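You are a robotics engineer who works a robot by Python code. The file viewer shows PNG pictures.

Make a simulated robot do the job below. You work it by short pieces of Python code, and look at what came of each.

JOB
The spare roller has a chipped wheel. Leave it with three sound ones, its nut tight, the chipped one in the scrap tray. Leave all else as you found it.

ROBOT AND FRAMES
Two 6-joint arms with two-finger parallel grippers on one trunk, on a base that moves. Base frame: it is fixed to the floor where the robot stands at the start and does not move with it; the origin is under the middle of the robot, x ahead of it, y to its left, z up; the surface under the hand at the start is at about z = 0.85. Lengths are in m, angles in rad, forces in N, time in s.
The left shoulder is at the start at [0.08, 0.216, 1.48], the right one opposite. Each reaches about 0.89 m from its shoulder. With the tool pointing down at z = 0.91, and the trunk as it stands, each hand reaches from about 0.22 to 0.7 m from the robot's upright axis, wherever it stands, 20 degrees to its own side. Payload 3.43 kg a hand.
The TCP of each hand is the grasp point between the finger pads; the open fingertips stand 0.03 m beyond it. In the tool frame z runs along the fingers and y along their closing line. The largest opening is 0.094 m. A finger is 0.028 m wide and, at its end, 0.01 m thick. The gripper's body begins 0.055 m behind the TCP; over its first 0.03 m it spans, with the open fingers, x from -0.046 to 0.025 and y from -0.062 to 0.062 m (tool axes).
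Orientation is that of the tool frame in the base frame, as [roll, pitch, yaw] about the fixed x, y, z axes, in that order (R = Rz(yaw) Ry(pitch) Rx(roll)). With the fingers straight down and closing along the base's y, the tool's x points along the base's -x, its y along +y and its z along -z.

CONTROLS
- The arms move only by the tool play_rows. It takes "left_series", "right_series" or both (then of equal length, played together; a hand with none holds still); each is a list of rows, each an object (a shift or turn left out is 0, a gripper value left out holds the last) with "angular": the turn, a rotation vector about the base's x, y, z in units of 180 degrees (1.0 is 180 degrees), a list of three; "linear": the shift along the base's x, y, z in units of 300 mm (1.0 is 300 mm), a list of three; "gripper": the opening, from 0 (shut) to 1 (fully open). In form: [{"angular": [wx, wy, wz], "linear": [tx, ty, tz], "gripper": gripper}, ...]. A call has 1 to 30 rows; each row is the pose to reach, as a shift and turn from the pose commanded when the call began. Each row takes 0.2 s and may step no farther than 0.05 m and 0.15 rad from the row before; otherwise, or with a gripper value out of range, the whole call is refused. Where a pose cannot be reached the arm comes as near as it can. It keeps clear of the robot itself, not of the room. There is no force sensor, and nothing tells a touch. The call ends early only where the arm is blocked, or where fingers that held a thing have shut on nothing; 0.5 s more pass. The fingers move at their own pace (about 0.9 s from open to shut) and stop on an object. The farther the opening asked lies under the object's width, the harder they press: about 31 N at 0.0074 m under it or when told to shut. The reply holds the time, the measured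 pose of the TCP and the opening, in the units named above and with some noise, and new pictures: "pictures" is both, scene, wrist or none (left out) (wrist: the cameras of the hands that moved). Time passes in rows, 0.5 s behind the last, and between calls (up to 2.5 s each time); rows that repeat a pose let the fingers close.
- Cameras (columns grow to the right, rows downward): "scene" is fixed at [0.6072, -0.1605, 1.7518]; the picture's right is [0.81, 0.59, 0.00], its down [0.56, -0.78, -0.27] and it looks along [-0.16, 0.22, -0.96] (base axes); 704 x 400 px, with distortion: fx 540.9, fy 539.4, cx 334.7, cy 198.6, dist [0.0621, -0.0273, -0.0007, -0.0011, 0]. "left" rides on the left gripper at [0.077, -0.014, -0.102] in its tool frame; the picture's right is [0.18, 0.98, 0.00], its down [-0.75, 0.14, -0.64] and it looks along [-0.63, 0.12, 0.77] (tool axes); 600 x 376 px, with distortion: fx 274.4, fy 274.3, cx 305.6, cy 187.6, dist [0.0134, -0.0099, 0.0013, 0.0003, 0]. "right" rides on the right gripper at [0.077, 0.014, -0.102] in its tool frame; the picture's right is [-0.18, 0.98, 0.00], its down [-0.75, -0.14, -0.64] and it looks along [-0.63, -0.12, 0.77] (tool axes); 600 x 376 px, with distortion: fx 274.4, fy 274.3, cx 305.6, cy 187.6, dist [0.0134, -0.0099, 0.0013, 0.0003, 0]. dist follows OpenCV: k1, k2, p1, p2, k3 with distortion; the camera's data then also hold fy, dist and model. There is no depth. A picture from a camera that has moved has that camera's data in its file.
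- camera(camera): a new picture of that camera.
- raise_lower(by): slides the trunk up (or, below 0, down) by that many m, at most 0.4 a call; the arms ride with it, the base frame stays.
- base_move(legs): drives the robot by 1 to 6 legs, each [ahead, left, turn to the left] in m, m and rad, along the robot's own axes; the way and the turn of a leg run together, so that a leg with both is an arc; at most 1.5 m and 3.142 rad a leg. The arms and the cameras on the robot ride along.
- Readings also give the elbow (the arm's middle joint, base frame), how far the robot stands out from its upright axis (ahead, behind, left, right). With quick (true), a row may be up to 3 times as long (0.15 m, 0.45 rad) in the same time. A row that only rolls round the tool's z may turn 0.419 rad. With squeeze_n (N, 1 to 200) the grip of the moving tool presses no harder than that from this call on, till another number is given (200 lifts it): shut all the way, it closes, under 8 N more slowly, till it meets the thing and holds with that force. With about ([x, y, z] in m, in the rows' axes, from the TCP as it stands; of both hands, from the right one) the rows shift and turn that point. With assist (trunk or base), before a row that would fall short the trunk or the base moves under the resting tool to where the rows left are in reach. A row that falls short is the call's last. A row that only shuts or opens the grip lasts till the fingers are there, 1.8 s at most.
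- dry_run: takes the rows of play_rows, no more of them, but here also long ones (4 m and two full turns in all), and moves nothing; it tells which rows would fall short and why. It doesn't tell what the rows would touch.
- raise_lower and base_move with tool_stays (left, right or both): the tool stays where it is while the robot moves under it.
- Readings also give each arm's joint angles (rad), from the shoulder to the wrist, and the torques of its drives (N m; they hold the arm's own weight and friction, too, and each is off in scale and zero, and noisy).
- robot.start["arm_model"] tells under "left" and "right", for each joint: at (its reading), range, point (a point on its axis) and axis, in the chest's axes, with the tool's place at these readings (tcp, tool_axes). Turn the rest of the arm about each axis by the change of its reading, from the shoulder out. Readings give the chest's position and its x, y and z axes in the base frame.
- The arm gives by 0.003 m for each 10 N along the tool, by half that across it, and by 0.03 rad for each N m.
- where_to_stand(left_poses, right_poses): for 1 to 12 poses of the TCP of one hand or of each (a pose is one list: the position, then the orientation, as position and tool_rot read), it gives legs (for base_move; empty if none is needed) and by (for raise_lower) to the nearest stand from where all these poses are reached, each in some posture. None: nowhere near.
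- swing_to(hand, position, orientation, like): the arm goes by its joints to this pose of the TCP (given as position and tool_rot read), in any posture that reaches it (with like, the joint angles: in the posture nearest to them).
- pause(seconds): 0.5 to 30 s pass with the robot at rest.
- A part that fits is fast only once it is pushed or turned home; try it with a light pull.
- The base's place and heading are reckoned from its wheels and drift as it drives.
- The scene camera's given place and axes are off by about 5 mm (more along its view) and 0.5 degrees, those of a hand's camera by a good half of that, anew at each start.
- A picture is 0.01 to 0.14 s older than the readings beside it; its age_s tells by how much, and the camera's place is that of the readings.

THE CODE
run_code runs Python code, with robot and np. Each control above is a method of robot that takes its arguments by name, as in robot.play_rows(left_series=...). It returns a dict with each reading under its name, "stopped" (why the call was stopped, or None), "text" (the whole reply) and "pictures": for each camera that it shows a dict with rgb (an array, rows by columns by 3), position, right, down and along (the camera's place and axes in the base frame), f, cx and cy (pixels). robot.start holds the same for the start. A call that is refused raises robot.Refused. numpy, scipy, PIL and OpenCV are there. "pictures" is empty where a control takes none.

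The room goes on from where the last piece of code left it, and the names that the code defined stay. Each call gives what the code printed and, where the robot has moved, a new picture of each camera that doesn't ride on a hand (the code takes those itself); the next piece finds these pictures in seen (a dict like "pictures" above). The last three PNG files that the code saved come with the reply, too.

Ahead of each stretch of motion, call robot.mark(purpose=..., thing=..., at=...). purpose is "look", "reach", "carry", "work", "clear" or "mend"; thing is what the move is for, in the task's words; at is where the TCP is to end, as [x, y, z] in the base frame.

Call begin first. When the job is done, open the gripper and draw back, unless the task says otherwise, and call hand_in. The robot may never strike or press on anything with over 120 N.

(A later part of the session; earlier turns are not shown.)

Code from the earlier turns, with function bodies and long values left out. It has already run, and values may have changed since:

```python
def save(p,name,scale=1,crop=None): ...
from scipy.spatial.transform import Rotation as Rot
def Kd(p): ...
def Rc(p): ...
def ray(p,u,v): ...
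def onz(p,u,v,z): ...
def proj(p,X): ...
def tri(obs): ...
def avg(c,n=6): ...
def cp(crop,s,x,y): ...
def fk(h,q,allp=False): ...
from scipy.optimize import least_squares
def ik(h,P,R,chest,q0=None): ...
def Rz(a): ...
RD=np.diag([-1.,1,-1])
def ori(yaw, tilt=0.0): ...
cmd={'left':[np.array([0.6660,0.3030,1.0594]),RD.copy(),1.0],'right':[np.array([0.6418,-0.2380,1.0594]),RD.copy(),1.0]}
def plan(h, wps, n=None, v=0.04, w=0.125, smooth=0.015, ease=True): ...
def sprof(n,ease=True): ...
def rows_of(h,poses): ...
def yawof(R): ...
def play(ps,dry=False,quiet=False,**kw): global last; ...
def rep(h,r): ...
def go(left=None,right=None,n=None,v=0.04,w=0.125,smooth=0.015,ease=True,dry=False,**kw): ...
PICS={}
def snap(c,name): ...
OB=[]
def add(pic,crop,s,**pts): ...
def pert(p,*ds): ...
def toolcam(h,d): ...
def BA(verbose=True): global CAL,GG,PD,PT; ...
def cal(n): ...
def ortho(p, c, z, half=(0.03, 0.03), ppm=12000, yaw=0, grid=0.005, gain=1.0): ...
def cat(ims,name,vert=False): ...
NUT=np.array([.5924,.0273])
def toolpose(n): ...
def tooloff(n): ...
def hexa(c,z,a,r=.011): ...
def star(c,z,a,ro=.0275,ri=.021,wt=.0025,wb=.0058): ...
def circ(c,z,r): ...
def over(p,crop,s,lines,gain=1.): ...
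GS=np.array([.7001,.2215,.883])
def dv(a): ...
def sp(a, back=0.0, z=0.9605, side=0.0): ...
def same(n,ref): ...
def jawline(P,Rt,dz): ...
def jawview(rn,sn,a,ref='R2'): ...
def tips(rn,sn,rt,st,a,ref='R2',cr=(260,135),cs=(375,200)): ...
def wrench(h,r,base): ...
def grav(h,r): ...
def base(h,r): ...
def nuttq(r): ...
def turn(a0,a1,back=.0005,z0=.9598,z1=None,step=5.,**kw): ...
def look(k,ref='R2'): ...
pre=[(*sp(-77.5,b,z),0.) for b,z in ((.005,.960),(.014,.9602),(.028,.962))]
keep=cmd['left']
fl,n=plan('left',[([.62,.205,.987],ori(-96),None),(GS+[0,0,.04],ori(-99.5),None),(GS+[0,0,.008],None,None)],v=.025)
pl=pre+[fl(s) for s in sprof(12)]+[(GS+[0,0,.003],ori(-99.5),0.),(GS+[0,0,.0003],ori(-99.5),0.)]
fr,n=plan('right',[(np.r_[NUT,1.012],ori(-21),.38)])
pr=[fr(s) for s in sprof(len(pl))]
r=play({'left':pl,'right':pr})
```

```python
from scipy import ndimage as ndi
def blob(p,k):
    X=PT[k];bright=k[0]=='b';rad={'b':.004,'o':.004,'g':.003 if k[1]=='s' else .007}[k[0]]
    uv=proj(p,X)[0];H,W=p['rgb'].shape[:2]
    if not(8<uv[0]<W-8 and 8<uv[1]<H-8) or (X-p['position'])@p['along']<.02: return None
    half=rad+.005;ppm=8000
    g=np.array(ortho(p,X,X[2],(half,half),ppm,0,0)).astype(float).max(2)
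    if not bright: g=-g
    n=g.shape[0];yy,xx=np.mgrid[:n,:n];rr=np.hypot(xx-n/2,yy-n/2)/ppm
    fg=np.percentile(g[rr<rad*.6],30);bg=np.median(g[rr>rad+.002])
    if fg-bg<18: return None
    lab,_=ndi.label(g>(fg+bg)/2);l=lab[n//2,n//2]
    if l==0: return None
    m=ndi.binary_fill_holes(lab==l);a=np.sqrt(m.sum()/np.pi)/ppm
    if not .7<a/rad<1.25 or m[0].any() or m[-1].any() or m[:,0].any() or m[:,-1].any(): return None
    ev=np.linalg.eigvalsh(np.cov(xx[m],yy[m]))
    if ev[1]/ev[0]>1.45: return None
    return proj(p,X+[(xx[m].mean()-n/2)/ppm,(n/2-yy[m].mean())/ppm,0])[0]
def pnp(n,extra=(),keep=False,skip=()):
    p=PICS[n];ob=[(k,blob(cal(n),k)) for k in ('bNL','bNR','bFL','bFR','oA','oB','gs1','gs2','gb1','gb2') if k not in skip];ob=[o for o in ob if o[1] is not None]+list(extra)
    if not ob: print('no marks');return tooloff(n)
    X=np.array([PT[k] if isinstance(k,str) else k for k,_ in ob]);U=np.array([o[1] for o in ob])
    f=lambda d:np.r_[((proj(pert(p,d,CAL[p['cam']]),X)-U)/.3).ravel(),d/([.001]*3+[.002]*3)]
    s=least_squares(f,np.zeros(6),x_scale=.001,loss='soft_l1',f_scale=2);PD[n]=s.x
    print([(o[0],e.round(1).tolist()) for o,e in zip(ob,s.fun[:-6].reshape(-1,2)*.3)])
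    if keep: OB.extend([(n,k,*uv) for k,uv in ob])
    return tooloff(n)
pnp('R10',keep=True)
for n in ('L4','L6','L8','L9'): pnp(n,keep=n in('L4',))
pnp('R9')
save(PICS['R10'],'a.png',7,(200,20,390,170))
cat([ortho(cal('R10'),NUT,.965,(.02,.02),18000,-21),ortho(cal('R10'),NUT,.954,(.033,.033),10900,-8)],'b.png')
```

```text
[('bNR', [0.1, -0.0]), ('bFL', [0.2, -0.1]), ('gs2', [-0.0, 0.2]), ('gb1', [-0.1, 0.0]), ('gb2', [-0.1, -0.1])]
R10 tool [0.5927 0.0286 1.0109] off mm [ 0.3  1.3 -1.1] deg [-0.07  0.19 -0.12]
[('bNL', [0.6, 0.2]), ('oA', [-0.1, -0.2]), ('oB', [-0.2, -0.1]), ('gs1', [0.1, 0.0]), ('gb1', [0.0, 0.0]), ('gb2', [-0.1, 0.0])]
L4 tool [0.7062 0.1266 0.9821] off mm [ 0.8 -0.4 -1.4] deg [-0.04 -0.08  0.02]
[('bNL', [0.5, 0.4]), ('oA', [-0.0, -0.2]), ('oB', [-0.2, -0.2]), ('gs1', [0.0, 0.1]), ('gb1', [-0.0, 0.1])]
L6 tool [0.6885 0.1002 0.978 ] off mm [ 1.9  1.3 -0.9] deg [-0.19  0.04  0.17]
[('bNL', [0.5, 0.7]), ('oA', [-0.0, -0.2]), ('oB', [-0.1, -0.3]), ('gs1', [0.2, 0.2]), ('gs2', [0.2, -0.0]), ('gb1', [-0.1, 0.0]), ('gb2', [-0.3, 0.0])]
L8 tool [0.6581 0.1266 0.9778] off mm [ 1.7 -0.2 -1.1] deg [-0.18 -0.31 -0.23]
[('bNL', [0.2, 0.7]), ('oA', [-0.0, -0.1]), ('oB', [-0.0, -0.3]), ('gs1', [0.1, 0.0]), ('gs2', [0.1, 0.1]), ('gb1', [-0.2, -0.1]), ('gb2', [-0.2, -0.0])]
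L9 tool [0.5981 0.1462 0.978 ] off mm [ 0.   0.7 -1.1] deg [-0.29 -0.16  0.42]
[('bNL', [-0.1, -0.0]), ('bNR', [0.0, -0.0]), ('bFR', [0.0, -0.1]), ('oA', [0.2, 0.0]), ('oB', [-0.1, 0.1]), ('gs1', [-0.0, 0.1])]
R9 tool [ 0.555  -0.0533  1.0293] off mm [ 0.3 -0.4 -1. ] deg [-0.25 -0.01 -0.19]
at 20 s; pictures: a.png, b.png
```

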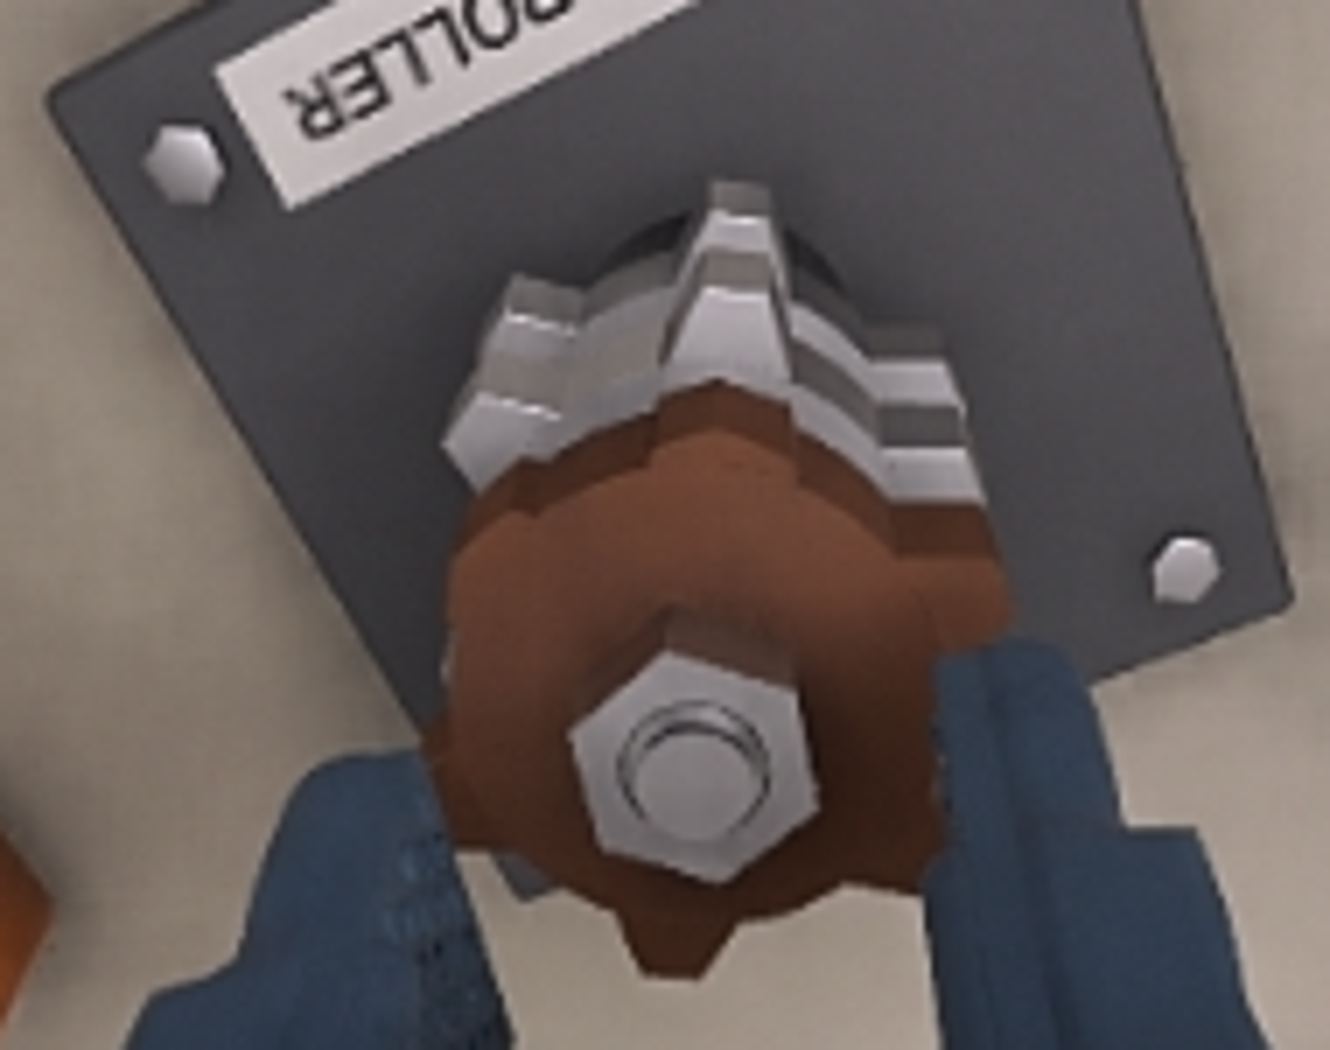

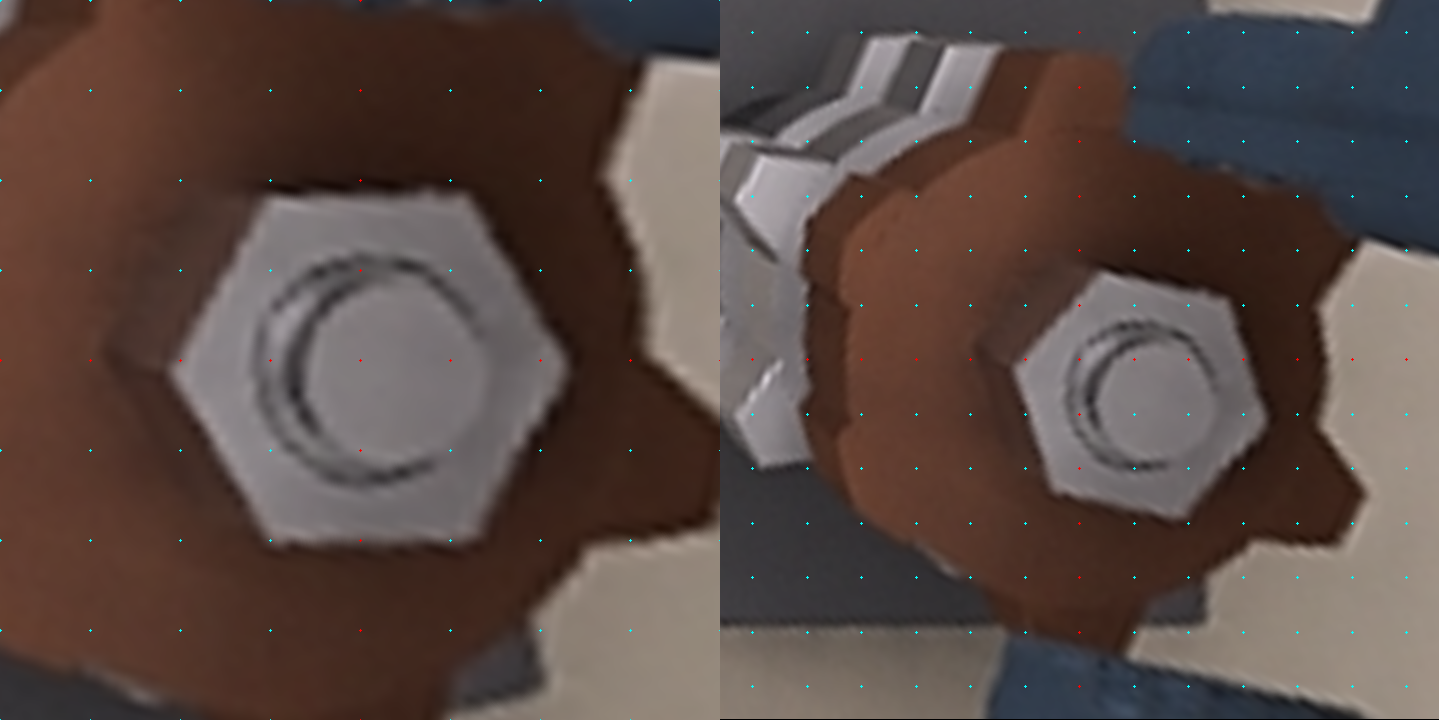

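```python
AX=np.array([.5924,.0258])
robot.mark(purpose='reach',thing='nut',at=[.5924,.027,.9855])
G0=cmd['left'][0].copy()
pre=[(G0,ori(-99.5),.4),(G0+[0,0,.0003],ori(-99.5),.4),(G0+[0,0,.0006],ori(-99.5),.4)]
r=play({'left':[(G0,ori(-99.5),.42)]})
r=go(left=[(G0+[0,0,.035],None,None),([.63,.25,1.005],ori(-8),.8)],right=[(np.r_[AX,1.0],ori(-79.5),.36),(np.r_[AX,.9865],None,None)],w=.135)
snap('right','R11');pnp('R11',keep=True);snap('left','L11');pnp('L11')
cat([over(cal('R11'),(250,90,360,200),7,[]),ortho(cal('R11'),NUT,.9652,(.02,.02),18000,-79.5)],'a.png');save(PICS['L11'],'b.png',2)
```

```text
left t 21.2 cmd [0.7001 0.2215 0.8833] yaw -99.5 err mm [-0.8 -1.1 -1.8] fk [ 0.1 -0.1 -0.8] rot deg [ 0.24  0.05 -0.11] gap 0.0394 
   q [0.007, 0.634, 0.0, 0.661, -0.005, -1.295, -1.745] tau [-0.72, 15.66, -0.94, 7.19, -0.16, 0.17, -0.15] chest [0.0804, 0.0009, 1.4792]
left t 24.6 cmd [0.63  0.25  1.005] yaw -8.0 err mm [-0.9 -0.7 -0.2] fk [-1.3  1.1 -0.8] rot deg [ 0.2  -0.03  0.23] gap 0.0741 
   q [0.072, 0.34, 0.0, 1.532, -0.003, -1.871, -0.208] tau [-0.69, 12.2, -1.26, 6.87, -0.08, 0.14, -0.24] chest [0.08, 0.001, 1.4793]
right t 24.6 cmd [0.5924 0.0258 0.9865] yaw -79.5 err mm [ 0.1 -0.3 -0.3] fk [ 1.6  0.9 -0.4] rot deg [-0.23 -0.01  0.28] gap 0.0341 
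   q [-0.508, 0.41, 0.0, 1.368, -0.002, -1.778, 1.892] tau [0.3, 19.15, 0.45, 9.22, 0.14, 0.1, 0.09] chest [0.08, 0.001, 1.4793]
[('bNR', [-0.1, 0.0]), ('bFL', [0.1, -0.2]), ('gs1', [0.0, 0.1]), ('gb1', [-0.1, 0.1])]
R11 tool [0.5944 0.0263 0.9861] off mm [ 2.   0.5 -0.4] deg [-0.22  0.08  0.09]
[('bFL', [-0.0, -0.1]), ('oB', [-0.1, 0.2]), ('gs1', [-0.0, -0.1])]
L11 tool [0.6286 0.2496 1.0045] off mm [-1.4 -0.4 -0.5] deg [ 0.16 -0.14  0.25]
at 25 s; pictures: scene, a.png, b.png
```

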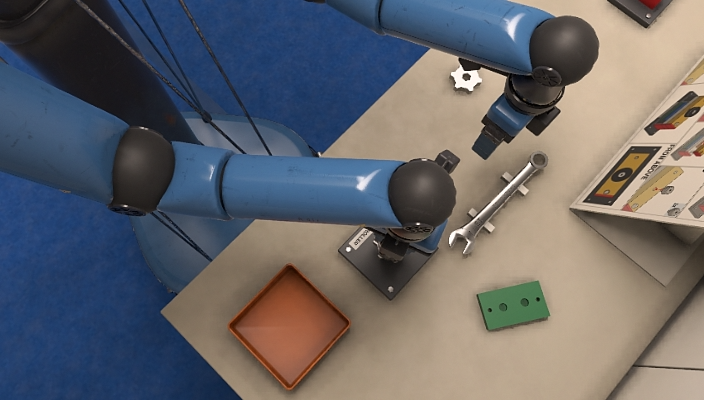

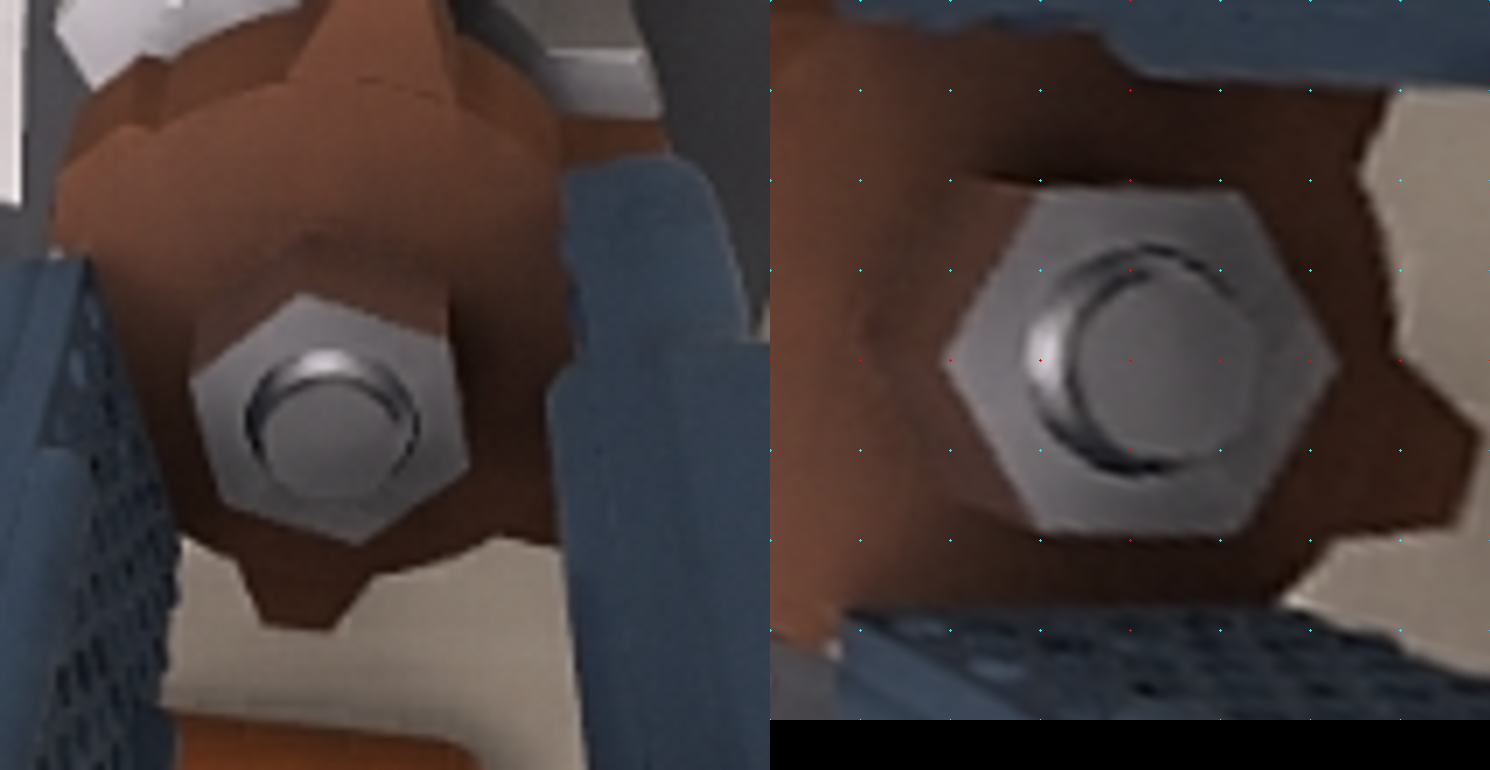

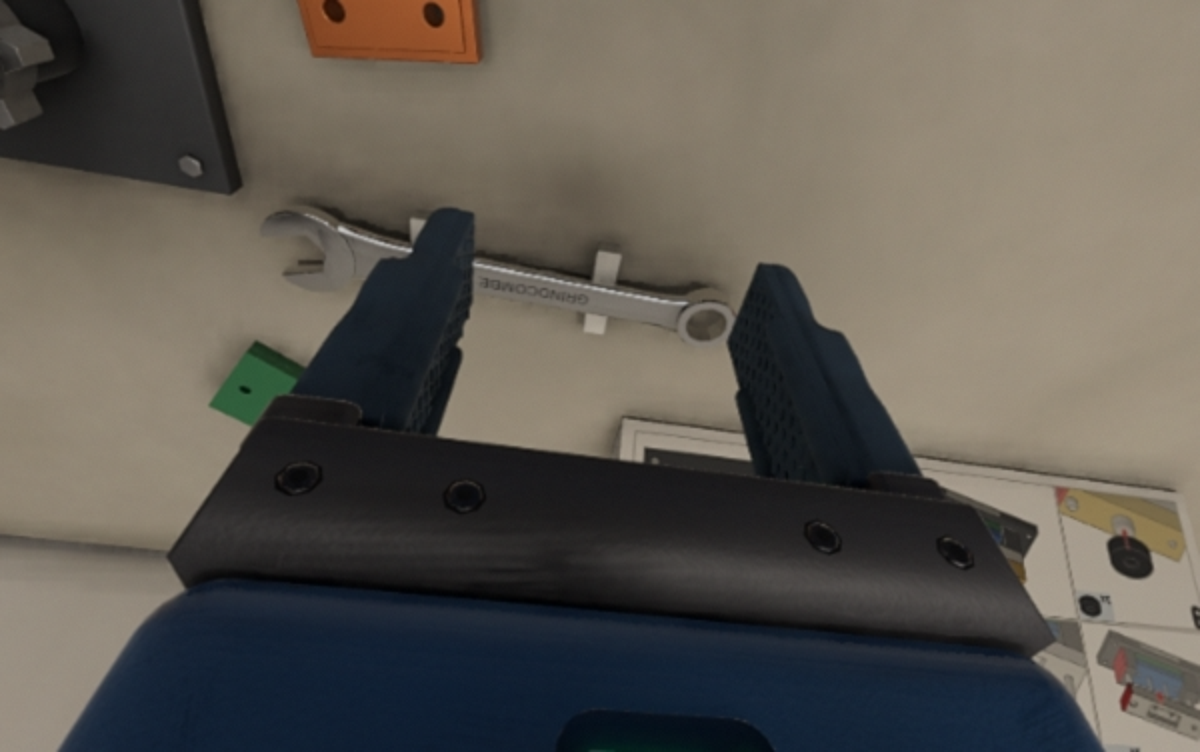

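```python
from scipy.optimize import minimize
def handcam(n):
    # camera in the hand's frame: x ahead, y left, z up, origin at the TCP
    h=PICS[n]['cam'];q=toolcam(h,CAL[h]);q['rgb']=PICS[n]['rgb']
    for k in ('position','right','down','along'): q[k]=RD@q[k]
    return q
def edgefit(p,shape,x0,steps,sig=.7,mask=None):
    g=p['rgb'].astype(float);G=[ndi.gaussian_filter(g[...,c],sig) for c in range(3)]
    def sc(x):
        L=shape(x);uv=proj(p,L);t=np.linspace(.12,.88,9)[:,None,None]
        a,b=uv[:-1],uv[1:]
        if mask is not None: a,b=a[mask],b[mask]
        d=b-a;nn=np.c_[-d[:,1],d[:,0]]/np.linalg.norm(d,axis=1)[:,None];P=a+t*d
        v=[ndi.map_coordinates(Gc,(P+.6*nn).reshape(-1,2).T[::-1],order=1)-ndi.map_coordinates(Gc,(P-.6*nn).reshape(-1,2).T[::-1],order=1) for Gc in G]
        return -np.sqrt(np.linalg.norm(v,axis=0)).mean()
    x0=np.array(x0,float);steps=np.array(steps,float);rng=np.random.default_rng(0)
    c=sorted([(sc(x),tuple(x)) for x in x0+rng.uniform(-1,1,(500,len(x0)))*steps])[:4]
    best=min([minimize(lambda y:sc(np.array(x)+y*steps),np.zeros(len(x0)),method='Nelder-Mead',options=dict(initial_simplex=np.r_[np.zeros((1,len(x0))),.15*np.eye(len(x0))],xatol=.005,fatol=1e-4)).x*steps+x for _,x in c],key=sc)
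    return best,sc(best)
def nutfit(n,z0=-.021,a0=0):
    x,s=edgefit(handcam(n),lambda x:hexa(x[:2],x[2],x[3],.01097),[0,0,z0,a0],[.003,.003,.003,8])
    print(n,'nut in hand mm',(x[:3]*1e3).round(2),'angle %.1f score %.2f'%(x[3],s));return x
nutfit('R11');nutfit('R10',-.046)
AX=np.array([.5913,.0260]);PITCH=.00175
def roll(y0,y1,z0,z1,g,step=22.5):
    n=int(np.ceil(abs(y1-y0)/step+1.4))
    return [(np.r_[AX,z0+(z1-z0)*s],ori(y0+(y1-y0)*s),g) for s in sprof(n)]
def rows_of(h,poses):
    p0,r0,_=cmd[h];out=[];prev=np.zeros(3)
    for p,r_,g in poses:
        w=Rot.from_matrix(r_@r0.T).as_rotvec();a=np.linalg.norm(w)
        if a>1e-6:
            w2=w*(a-2*np.pi)/a
            if np.linalg.norm(w2-prev)<np.linalg.norm(w-prev): w=w2
        prev=w;out.append({'linear':((p-p0)/0.3).tolist(),'angular':(w/np.pi).tolist(),'gripper':float(np.clip(g,0,1))})
    return out
Z=.9865
ps=[(np.r_[AX,Z],ori(-79.5),0.)]+roll(-79.5,195.5,Z,Z+PITCH*275/360,0.)
play({'right':ps},dry=True)
robot.mark(purpose='work',thing='unscrew the nut',at=[.5924,.027,.9875])
r=play({'right':ps[:1]})
snap('right','R12');nutfit('R12');over(cal('R12'),(250,90,360,200),7,[]).save('a.png')
```

```text
R11 nut in hand mm [ -1.2   -1.7  -20.31] angle 0.2 score -6.50
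R10 nut in hand mm [ -0.03  -1.49 -44.3 ] angle 0.7 score -8.53
15 every row is in reach
right t 25.4 cmd [0.5913 0.026  0.9865] yaw -79.5 err mm [ 0.9 -0.5  0.8] fk [ 0.8  0.5 -0.8] rot deg [-0.18  0.    0.28] gap 0.0183 
   q [-0.51, 0.405, 0.0, 1.375, -0.002, -1.78, 1.894] tau [0.43, 21.47, 0.23, 9.13, 0.26, -0.01, 0.18] chest [0.0801, 0.0008, 1.4792]
R12 nut in hand mm [ -0.9   -0.29 -19.96] angle -0.3 score -3.84
at 25 s; pictures: scene, a.png
```

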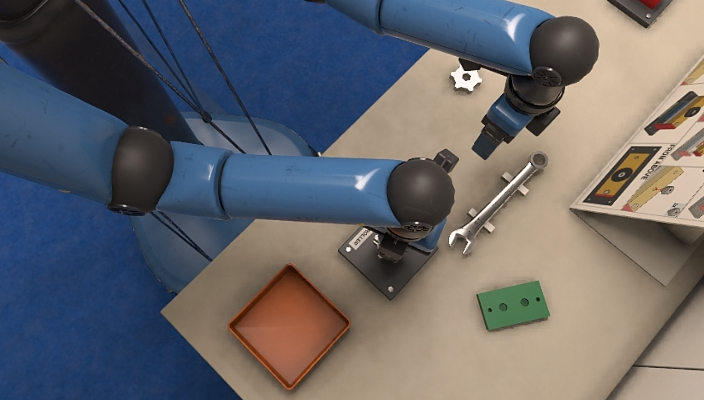

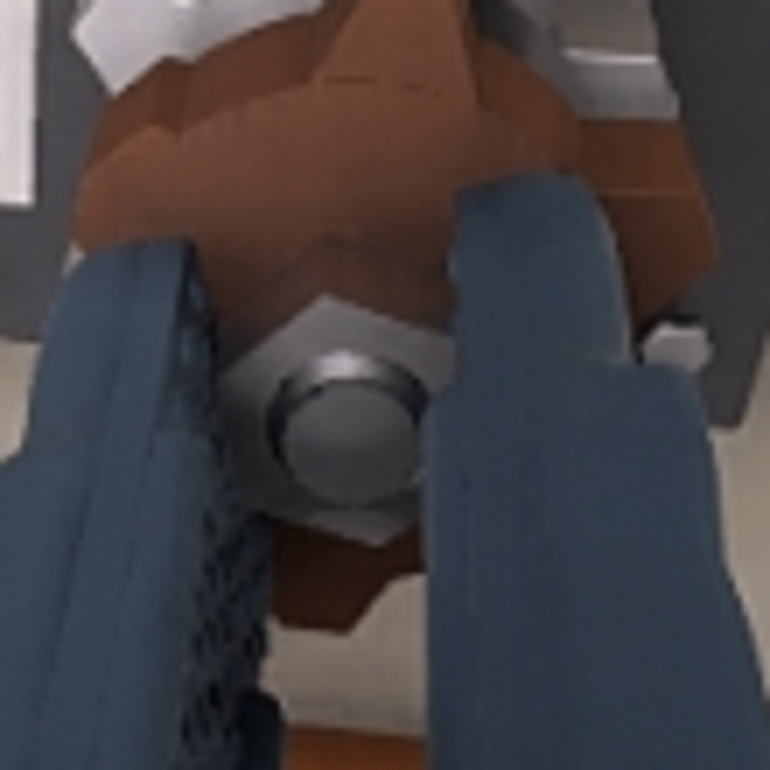

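```python
def playroll(ps,**kw):
    try: return play({'right':ps},**kw)
    except robot.Refused as e:
        print('refused:',e);return play({'right':ps},quick=True,**kw)
r=playroll(roll(-79.5,195.5,Z,Z+PITCH*275/360,0.));Z=cmd['right'][0][2]
TURN=48+275
snap('right','R13');nutfit('R13');pnp('R13');over(cal('R13'),(250,90,360,200),7,[]).save('a.png')
```

```text
right t 28.7 cmd [0.5913 0.026  0.9878] yaw -164.5 err mm [-0.6  0.8 -1.6] fk [-1.5  1.4 -0.9] rot deg [0.2  0.06 0.43] gap 0.0183 
   q [-0.51, 0.401, 0.0, 1.384, 0.003, -1.785, -2.908] tau [2.05, 20.89, 0.61, 9.37, -0.6, 0.16, 0.16] chest [0.0794, 0.0015, 1.4795]
R13 nut in hand mm [  3.3   -0.14 -20.45] angle 2.2 score -3.70
[('bNL', [0.5, 0.2]), ('bFR', [-0.1, 0.0]), ('oA', [-0.1, -0.1]), ('oB', [-0.1, -0.1])]
R13 tool [0.5924 0.0262 0.9877] off mm [ 1.1  0.2 -0.1] deg [0.31 0.21 0.19]
at 29 s; pictures: scene, a.png
```

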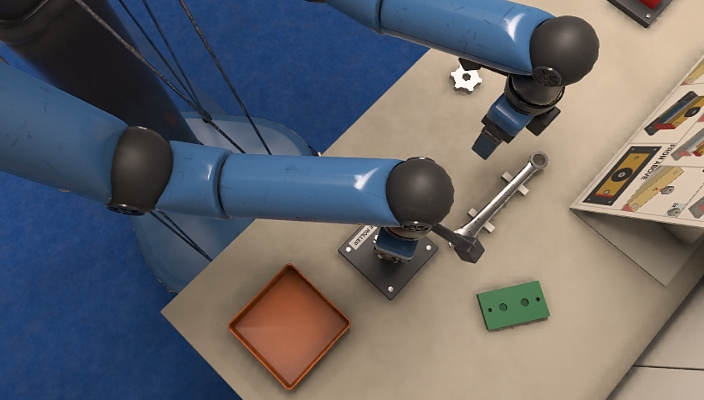

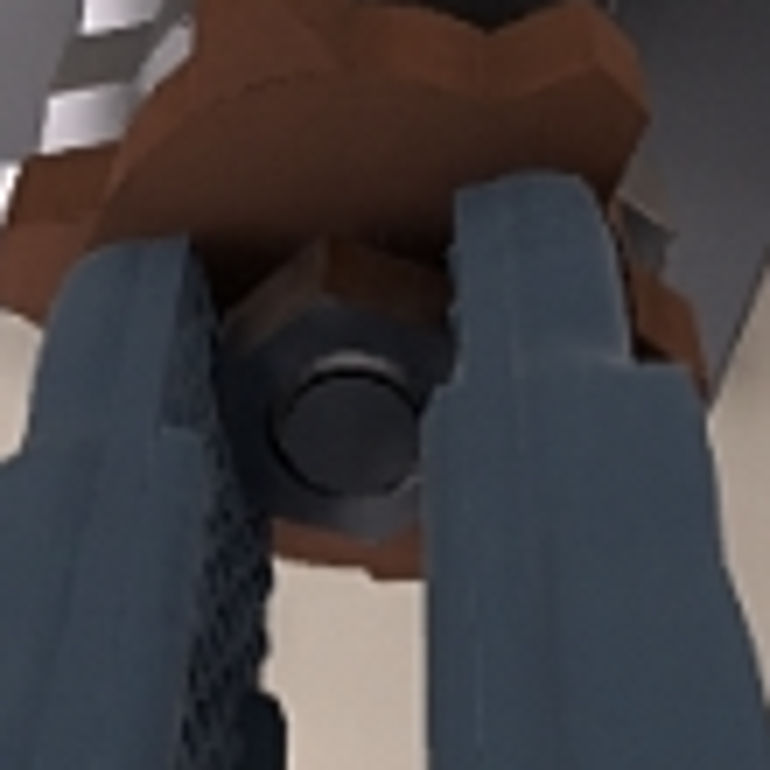

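```python
YA,YB=-104.5,195.5
def studz(n,c=None):
    # wheel top and stud top in the hand frame
    p=handcam(n);x,s=edgefit(p,lambda x:circ([-.0005,x[0]],x[1],x[2]),[0,-.021,.0052],[.001,.004,.0005]);return x,s
def stroke(k):
    global Z,TURN
    r=playroll([(np.r_[AX,Z],cmd['right'][1],.34)]+roll(YB,YA,Z,Z,.34),quiet=True)
    snap('right','Ra%d'%k);x=nutfit('Ra%d'%k);off=pnp('Ra%d'%k);print('nut top',toolpose('Ra%d'%k)[0][2]+x[2])
    if r['stopped'] or abs(x[3])>8: return
    r=playroll([(np.r_[AX,Z],ori(YA),0.)]+roll(YA,YB,Z,Z+PITCH*300/360,0.));Z=cmd['right'][0][2];TURN+=300
    snap('right','Rb%d'%k);pnp('Rb%d'%k);print('turned',TURN)
    return [over(cal('R%s%d'%(c,k)),(250,90,360,200),7,[],1.5) for c in 'ab']
cat(stroke(2),'a.png')
```

```text
Ra2 nut in hand mm [ -1.    -1.06 -19.62] angle 0.1 score -6.95
[('bNL', [0.0, -0.0]), ('bFR', [-0.0, -0.1])]
Ra2 tool [0.5934 0.0261 0.9871] off mm [ 2.1  0.1 -0.8] deg [0.17 0.07 0.02]
nut top 0.9674578450131376
right t 36.8 cmd [0.5913 0.026  0.9893] yaw -164.5 err mm [-1.  -0.1 -1.8] fk [-0.1  0.8 -1.3] rot deg [0.19 0.29 0.26] gap 0.0182 
   q [-0.51, 0.405, 0.0, 1.384, 0.005, -1.791, -2.906] tau [1.72, 25.02, 0.52, 10.92, -0.42, 0.38, 0.14] chest [0.0804, 0.0002, 1.4786]
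[('bNL', [0.6, 0.2]), ('bFR', [-0.1, 0.0]), ('oA', [-0.1, -0.0]), ('oB', [-0.2, -0.2])]
Rb2 tool [0.5918 0.0264 0.9889] off mm [ 0.5  0.4 -0.4] deg [0.15 0.28 0.13]
turned 623
at 37 s; pictures: scene, a.png
```

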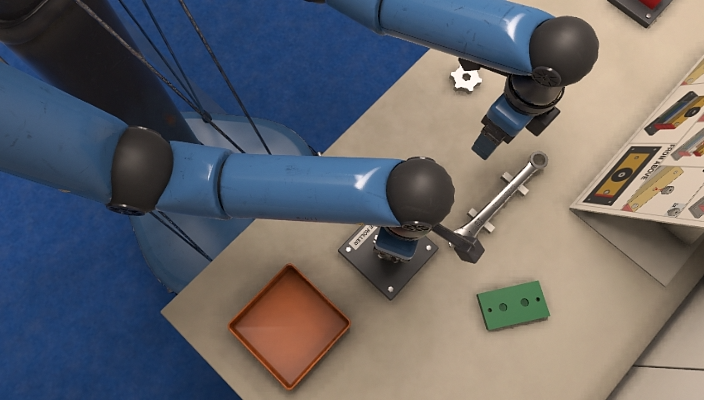

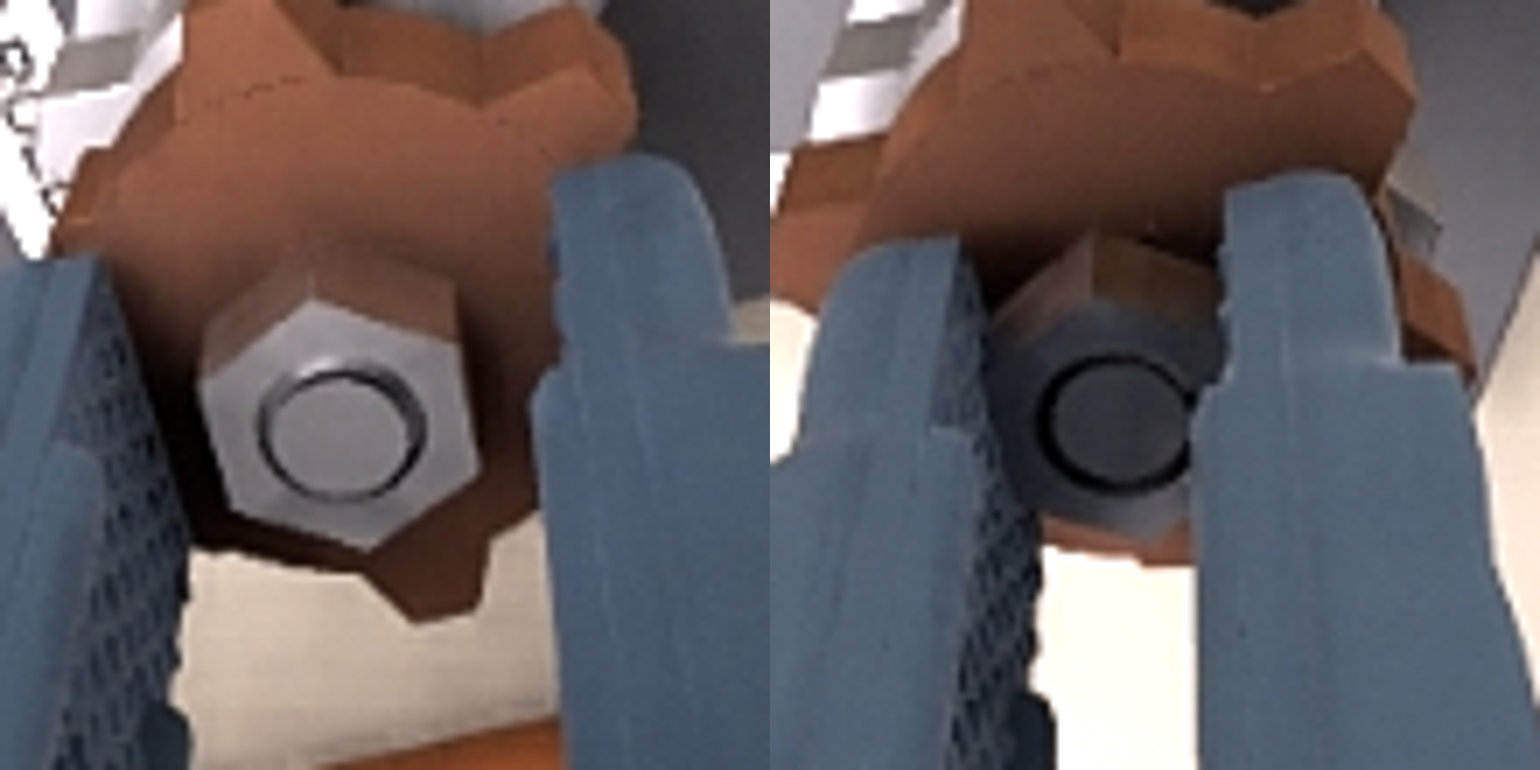

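```python
cat(stroke(3),'a.png')
cat(stroke(4),'b.png')
```

```text
Ra3 nut in hand mm [ -0.14  -0.52 -19.2 ] angle -0.6 score -7.01
[('bNL', [-0.1, 0.2]), ('bFR', [0.1, -0.2])]
Ra3 tool [0.5929 0.0266 0.9875] off mm [ 1.6  0.6 -1.8] deg [-0.09  0.2  -0.23]
nut top 0.9682918169069229
right t 44.8 cmd [0.5913 0.026  0.9908] yaw -164.5 err mm [-0.7  0.3 -1.2] fk [-0.4  0.   0.5] rot deg [-0.09 -0.02  0.26] gap 0.0181 
   q [-0.511, 0.407, 0.0, 1.386, -0.002, -1.792, -2.904] tau [1.18, 22.2, 0.41, 9.76, -0.5, 0.08, 0.13] chest [0.0787, -0.0003, 1.4802]
[('bNL', [0.6, 0.1]), ('bFR', [-0.1, 0.2]), ('oA', [-0.1, -0.1]), ('oB', [-0.2, -0.1])]
Rb3 tool [0.5929 0.0268 0.9904] off mm [ 1.6  0.8 -0.4] deg [-0.05  0.07  0.03]
turned 923
Ra4 nut in hand mm [  0.45  -0.79 -19.97] angle -0.6 score -6.66
[('bNL', [-0.0, 0.1]), ('bFR', [0.0, -0.1])]
Ra4 tool [0.593  0.0271 0.9893] off mm [ 1.7  1.1 -1.5] deg [-0.02 -0.06 -0.01]
nut top 0.9693091415005148
right t 53.1 cmd [0.5913 0.026  0.9922] yaw -164.5 err mm [0.4 0.3 0.5] fk [1.3 1.7 0.5] rot deg [0.24 0.13 0.2 ] gap 0.0184 
   q [-0.508, 0.407, 0.0, 1.391, 0.005, -1.796, -2.906] tau [1.7, 21.05, -0.21, 9.57, -0.63, -0.27, 0.12] chest [0.0803, 0.0014, 1.4801]
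[('bNL', [0.6, 0.2]), ('bFR', [-0.1, 0.0]), ('oA', [-0.2, -0.1]), ('oB', [-0.1, -0.2])]
Rb4 tool [0.5936 0.0264 0.9921] off mm [ 2.3  0.4 -0.1] deg [ 0.28  0.12 -0.03]
turned 1223
at 53 s; pictures: scene, a.png, b.png
```

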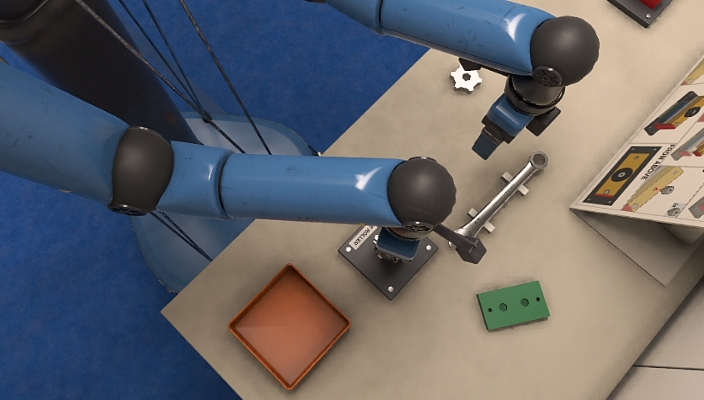

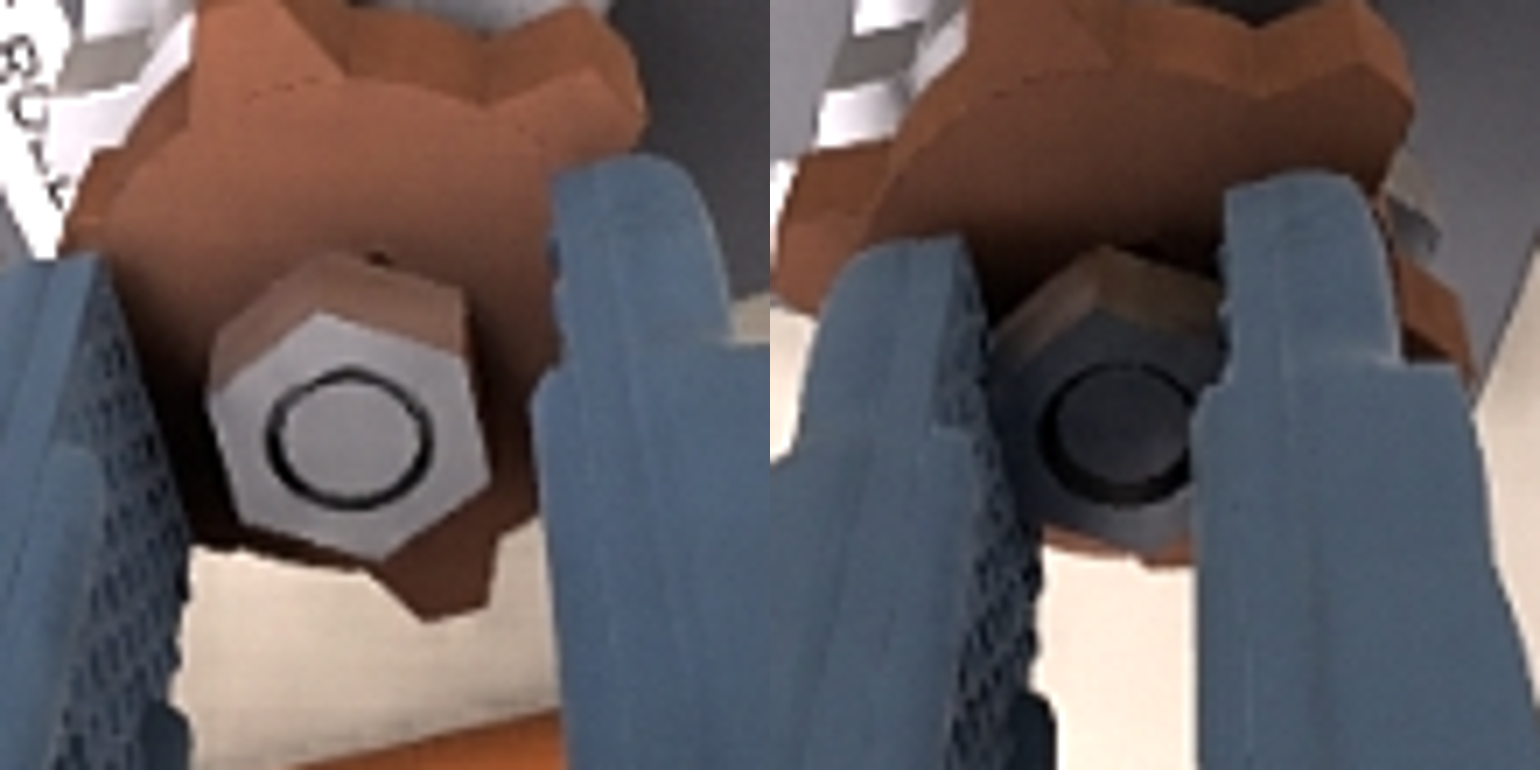

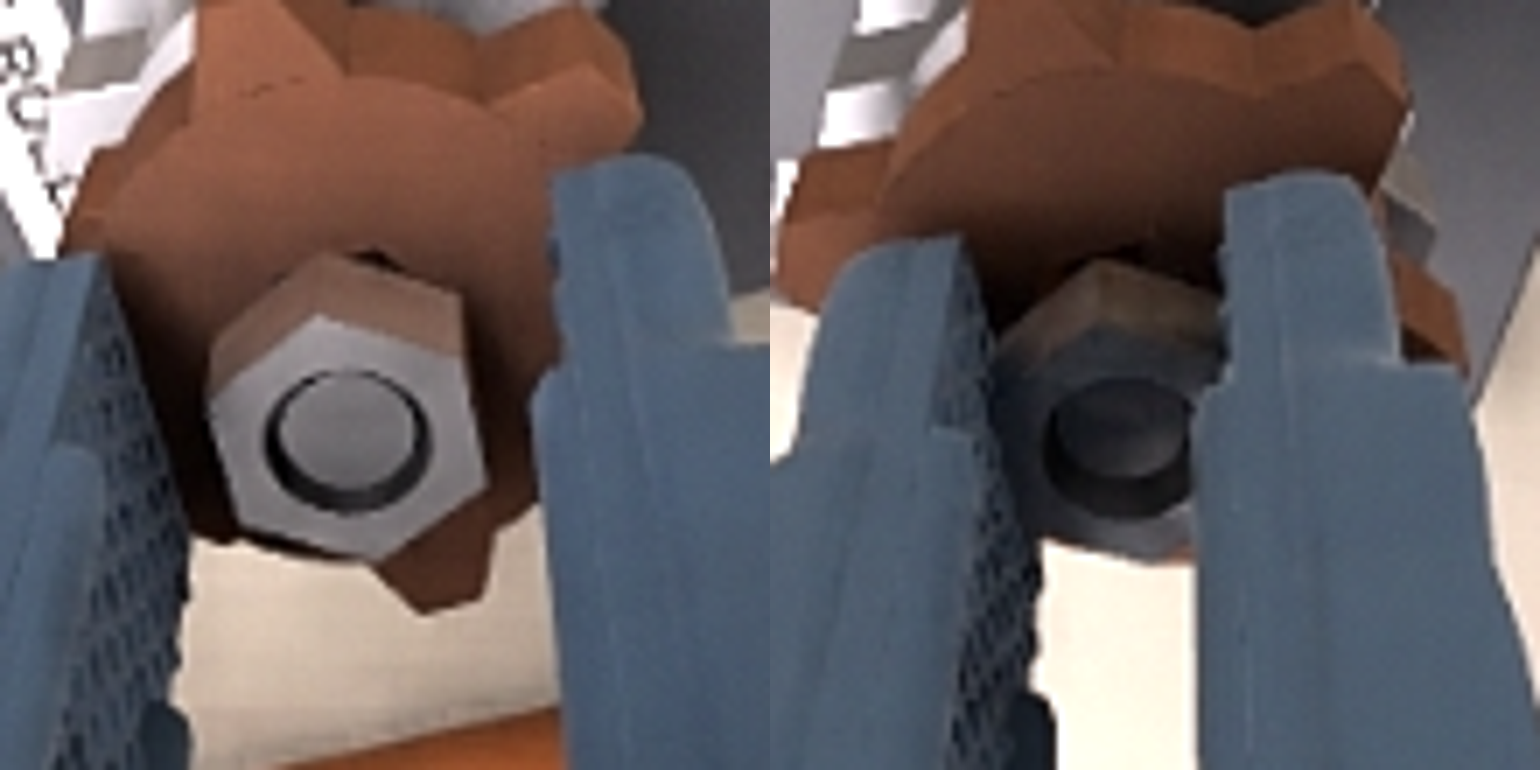

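```python
def stroke(k,bias=.002):
    global Z,TURN
    z0=cmd['right'][0][2]
    r=playroll([(np.r_[AX,z0],cmd['right'][1],.34)]+roll(YB,YA,z0,Z,.34),quiet=True)
    snap('right','Ra%d'%k);x=nutfit('Ra%d'%k);off=pnp('Ra%d'%k);print('nut top',toolpose('Ra%d'%k)[0][2]+x[2],'expected',.9653+TURN/360*PITCH)
    if r['stopped'] or abs(x[3])>8: return [over(cal('Ra%d'%k),(250,90,360,200),7,[],1.5)]
    Z1=Z+PITCH*300/360
    r=playroll([(np.r_[AX,Z],ori(YA),0.)]+roll(YA,YB,Z,Z1+bias,0.));Z=Z1;TURN+=300
    snap('right','Rb%d'%k);pnp('Rb%d'%k);print('turned',TURN)
    return [over(cal('R%s%d'%(c,k)),(250,90,360,200),7,[],1.5) for c in 'ab']
Z+=.0005
cat(stroke(5),'a.png')
```

```text
Ra5 nut in hand mm [ -1.63  -0.58 -18.98] angle 2.7 score -6.77
[('bNL', [0.1, -0.0]), ('bFR', [-0.1, 0.1])]
Ra5 tool [0.593  0.0259 0.9919] off mm [ 1.7 -0.1 -0.8] deg [ 0.17  0.18 -0.15]
nut top 0.972902322800326 expected 0.971245138888889
right t 61.1 cmd [0.5913 0.026  0.9962] yaw -164.5 err mm [-0.1  0.1 -1. ] fk [ 0.2 -0.3 -1.6] rot deg [-0.05  0.05  0.03] gap 0.0183 
   q [-0.511, 0.405, 0.0, 1.403, 0.0, -1.808, -2.902] tau [0.65, 21.54, 0.81, 10.77, -0.14, -0.07, 0.11] chest [0.0807, -0.0003, 1.4792]
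[('bNL', [0.6, 0.2]), ('bFR', [-0.1, 0.2]), ('oA', [-0.1, -0.1]), ('oB', [-0.1, -0.3])]
Rb5 tool [0.5926 0.0261 0.9951] off mm [ 1.3  0.1 -1.1] deg [-0.08 -0.07 -0.13]
turned 1523
at 61 s; pictures: scene, a.png
```

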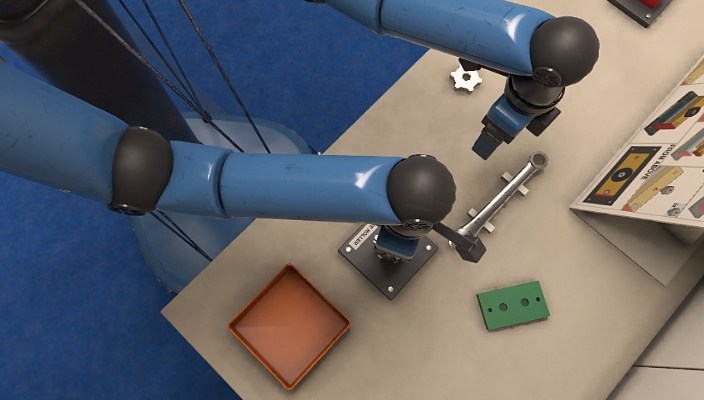

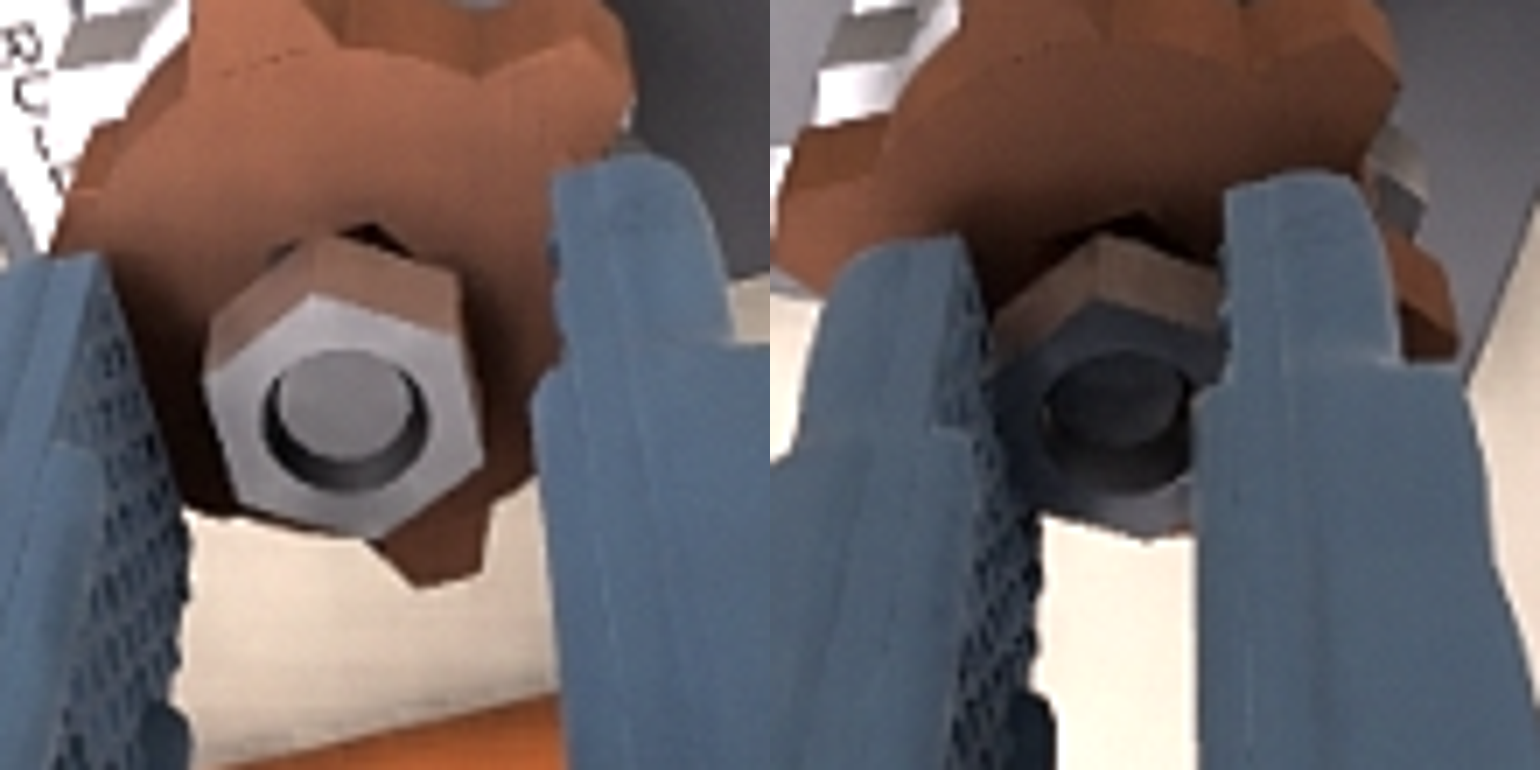

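```python
z0=cmd['right'][0][2]
r=play({'right':[(np.r_[AX,z0+d],ori(YB),0.) for d in (.0015,.003)]})
snap('right','Rc5');pnp('Rc5')
cat([over(cal(n),(250,90,360,200),7,[],2) for n in ('Rb5','Rc5')],'a.png')
```

```text
right t 61.8 cmd [0.5913 0.026  0.9992] yaw -164.5 err mm [-0.1 -0.1 -1.7] fk [ 0.7 -0.6 -1.8] rot deg [-0.05  0.05 -0.09] gap 0.0183 
   q [-0.51, 0.408, 0.0, 1.407, 0.0, -1.815, -2.899] tau [0.42, 23.14, 0.58, 10.07, -0.2, 0.08, 0.23] chest [0.0804, -0.0005, 1.4792]
[('bNL', [0.6, 0.1]), ('bFR', [-0.1, 0.0]), ('oA', [-0.1, -0.0]), ('oB', [-0.2, -0.1])]
Rc5 tool [0.5933 0.0262 0.9984] off mm [ 2.   0.2 -0.7] deg [-0.01  0.08 -0.29]
at 62 s; pictures: scene, a.png
```

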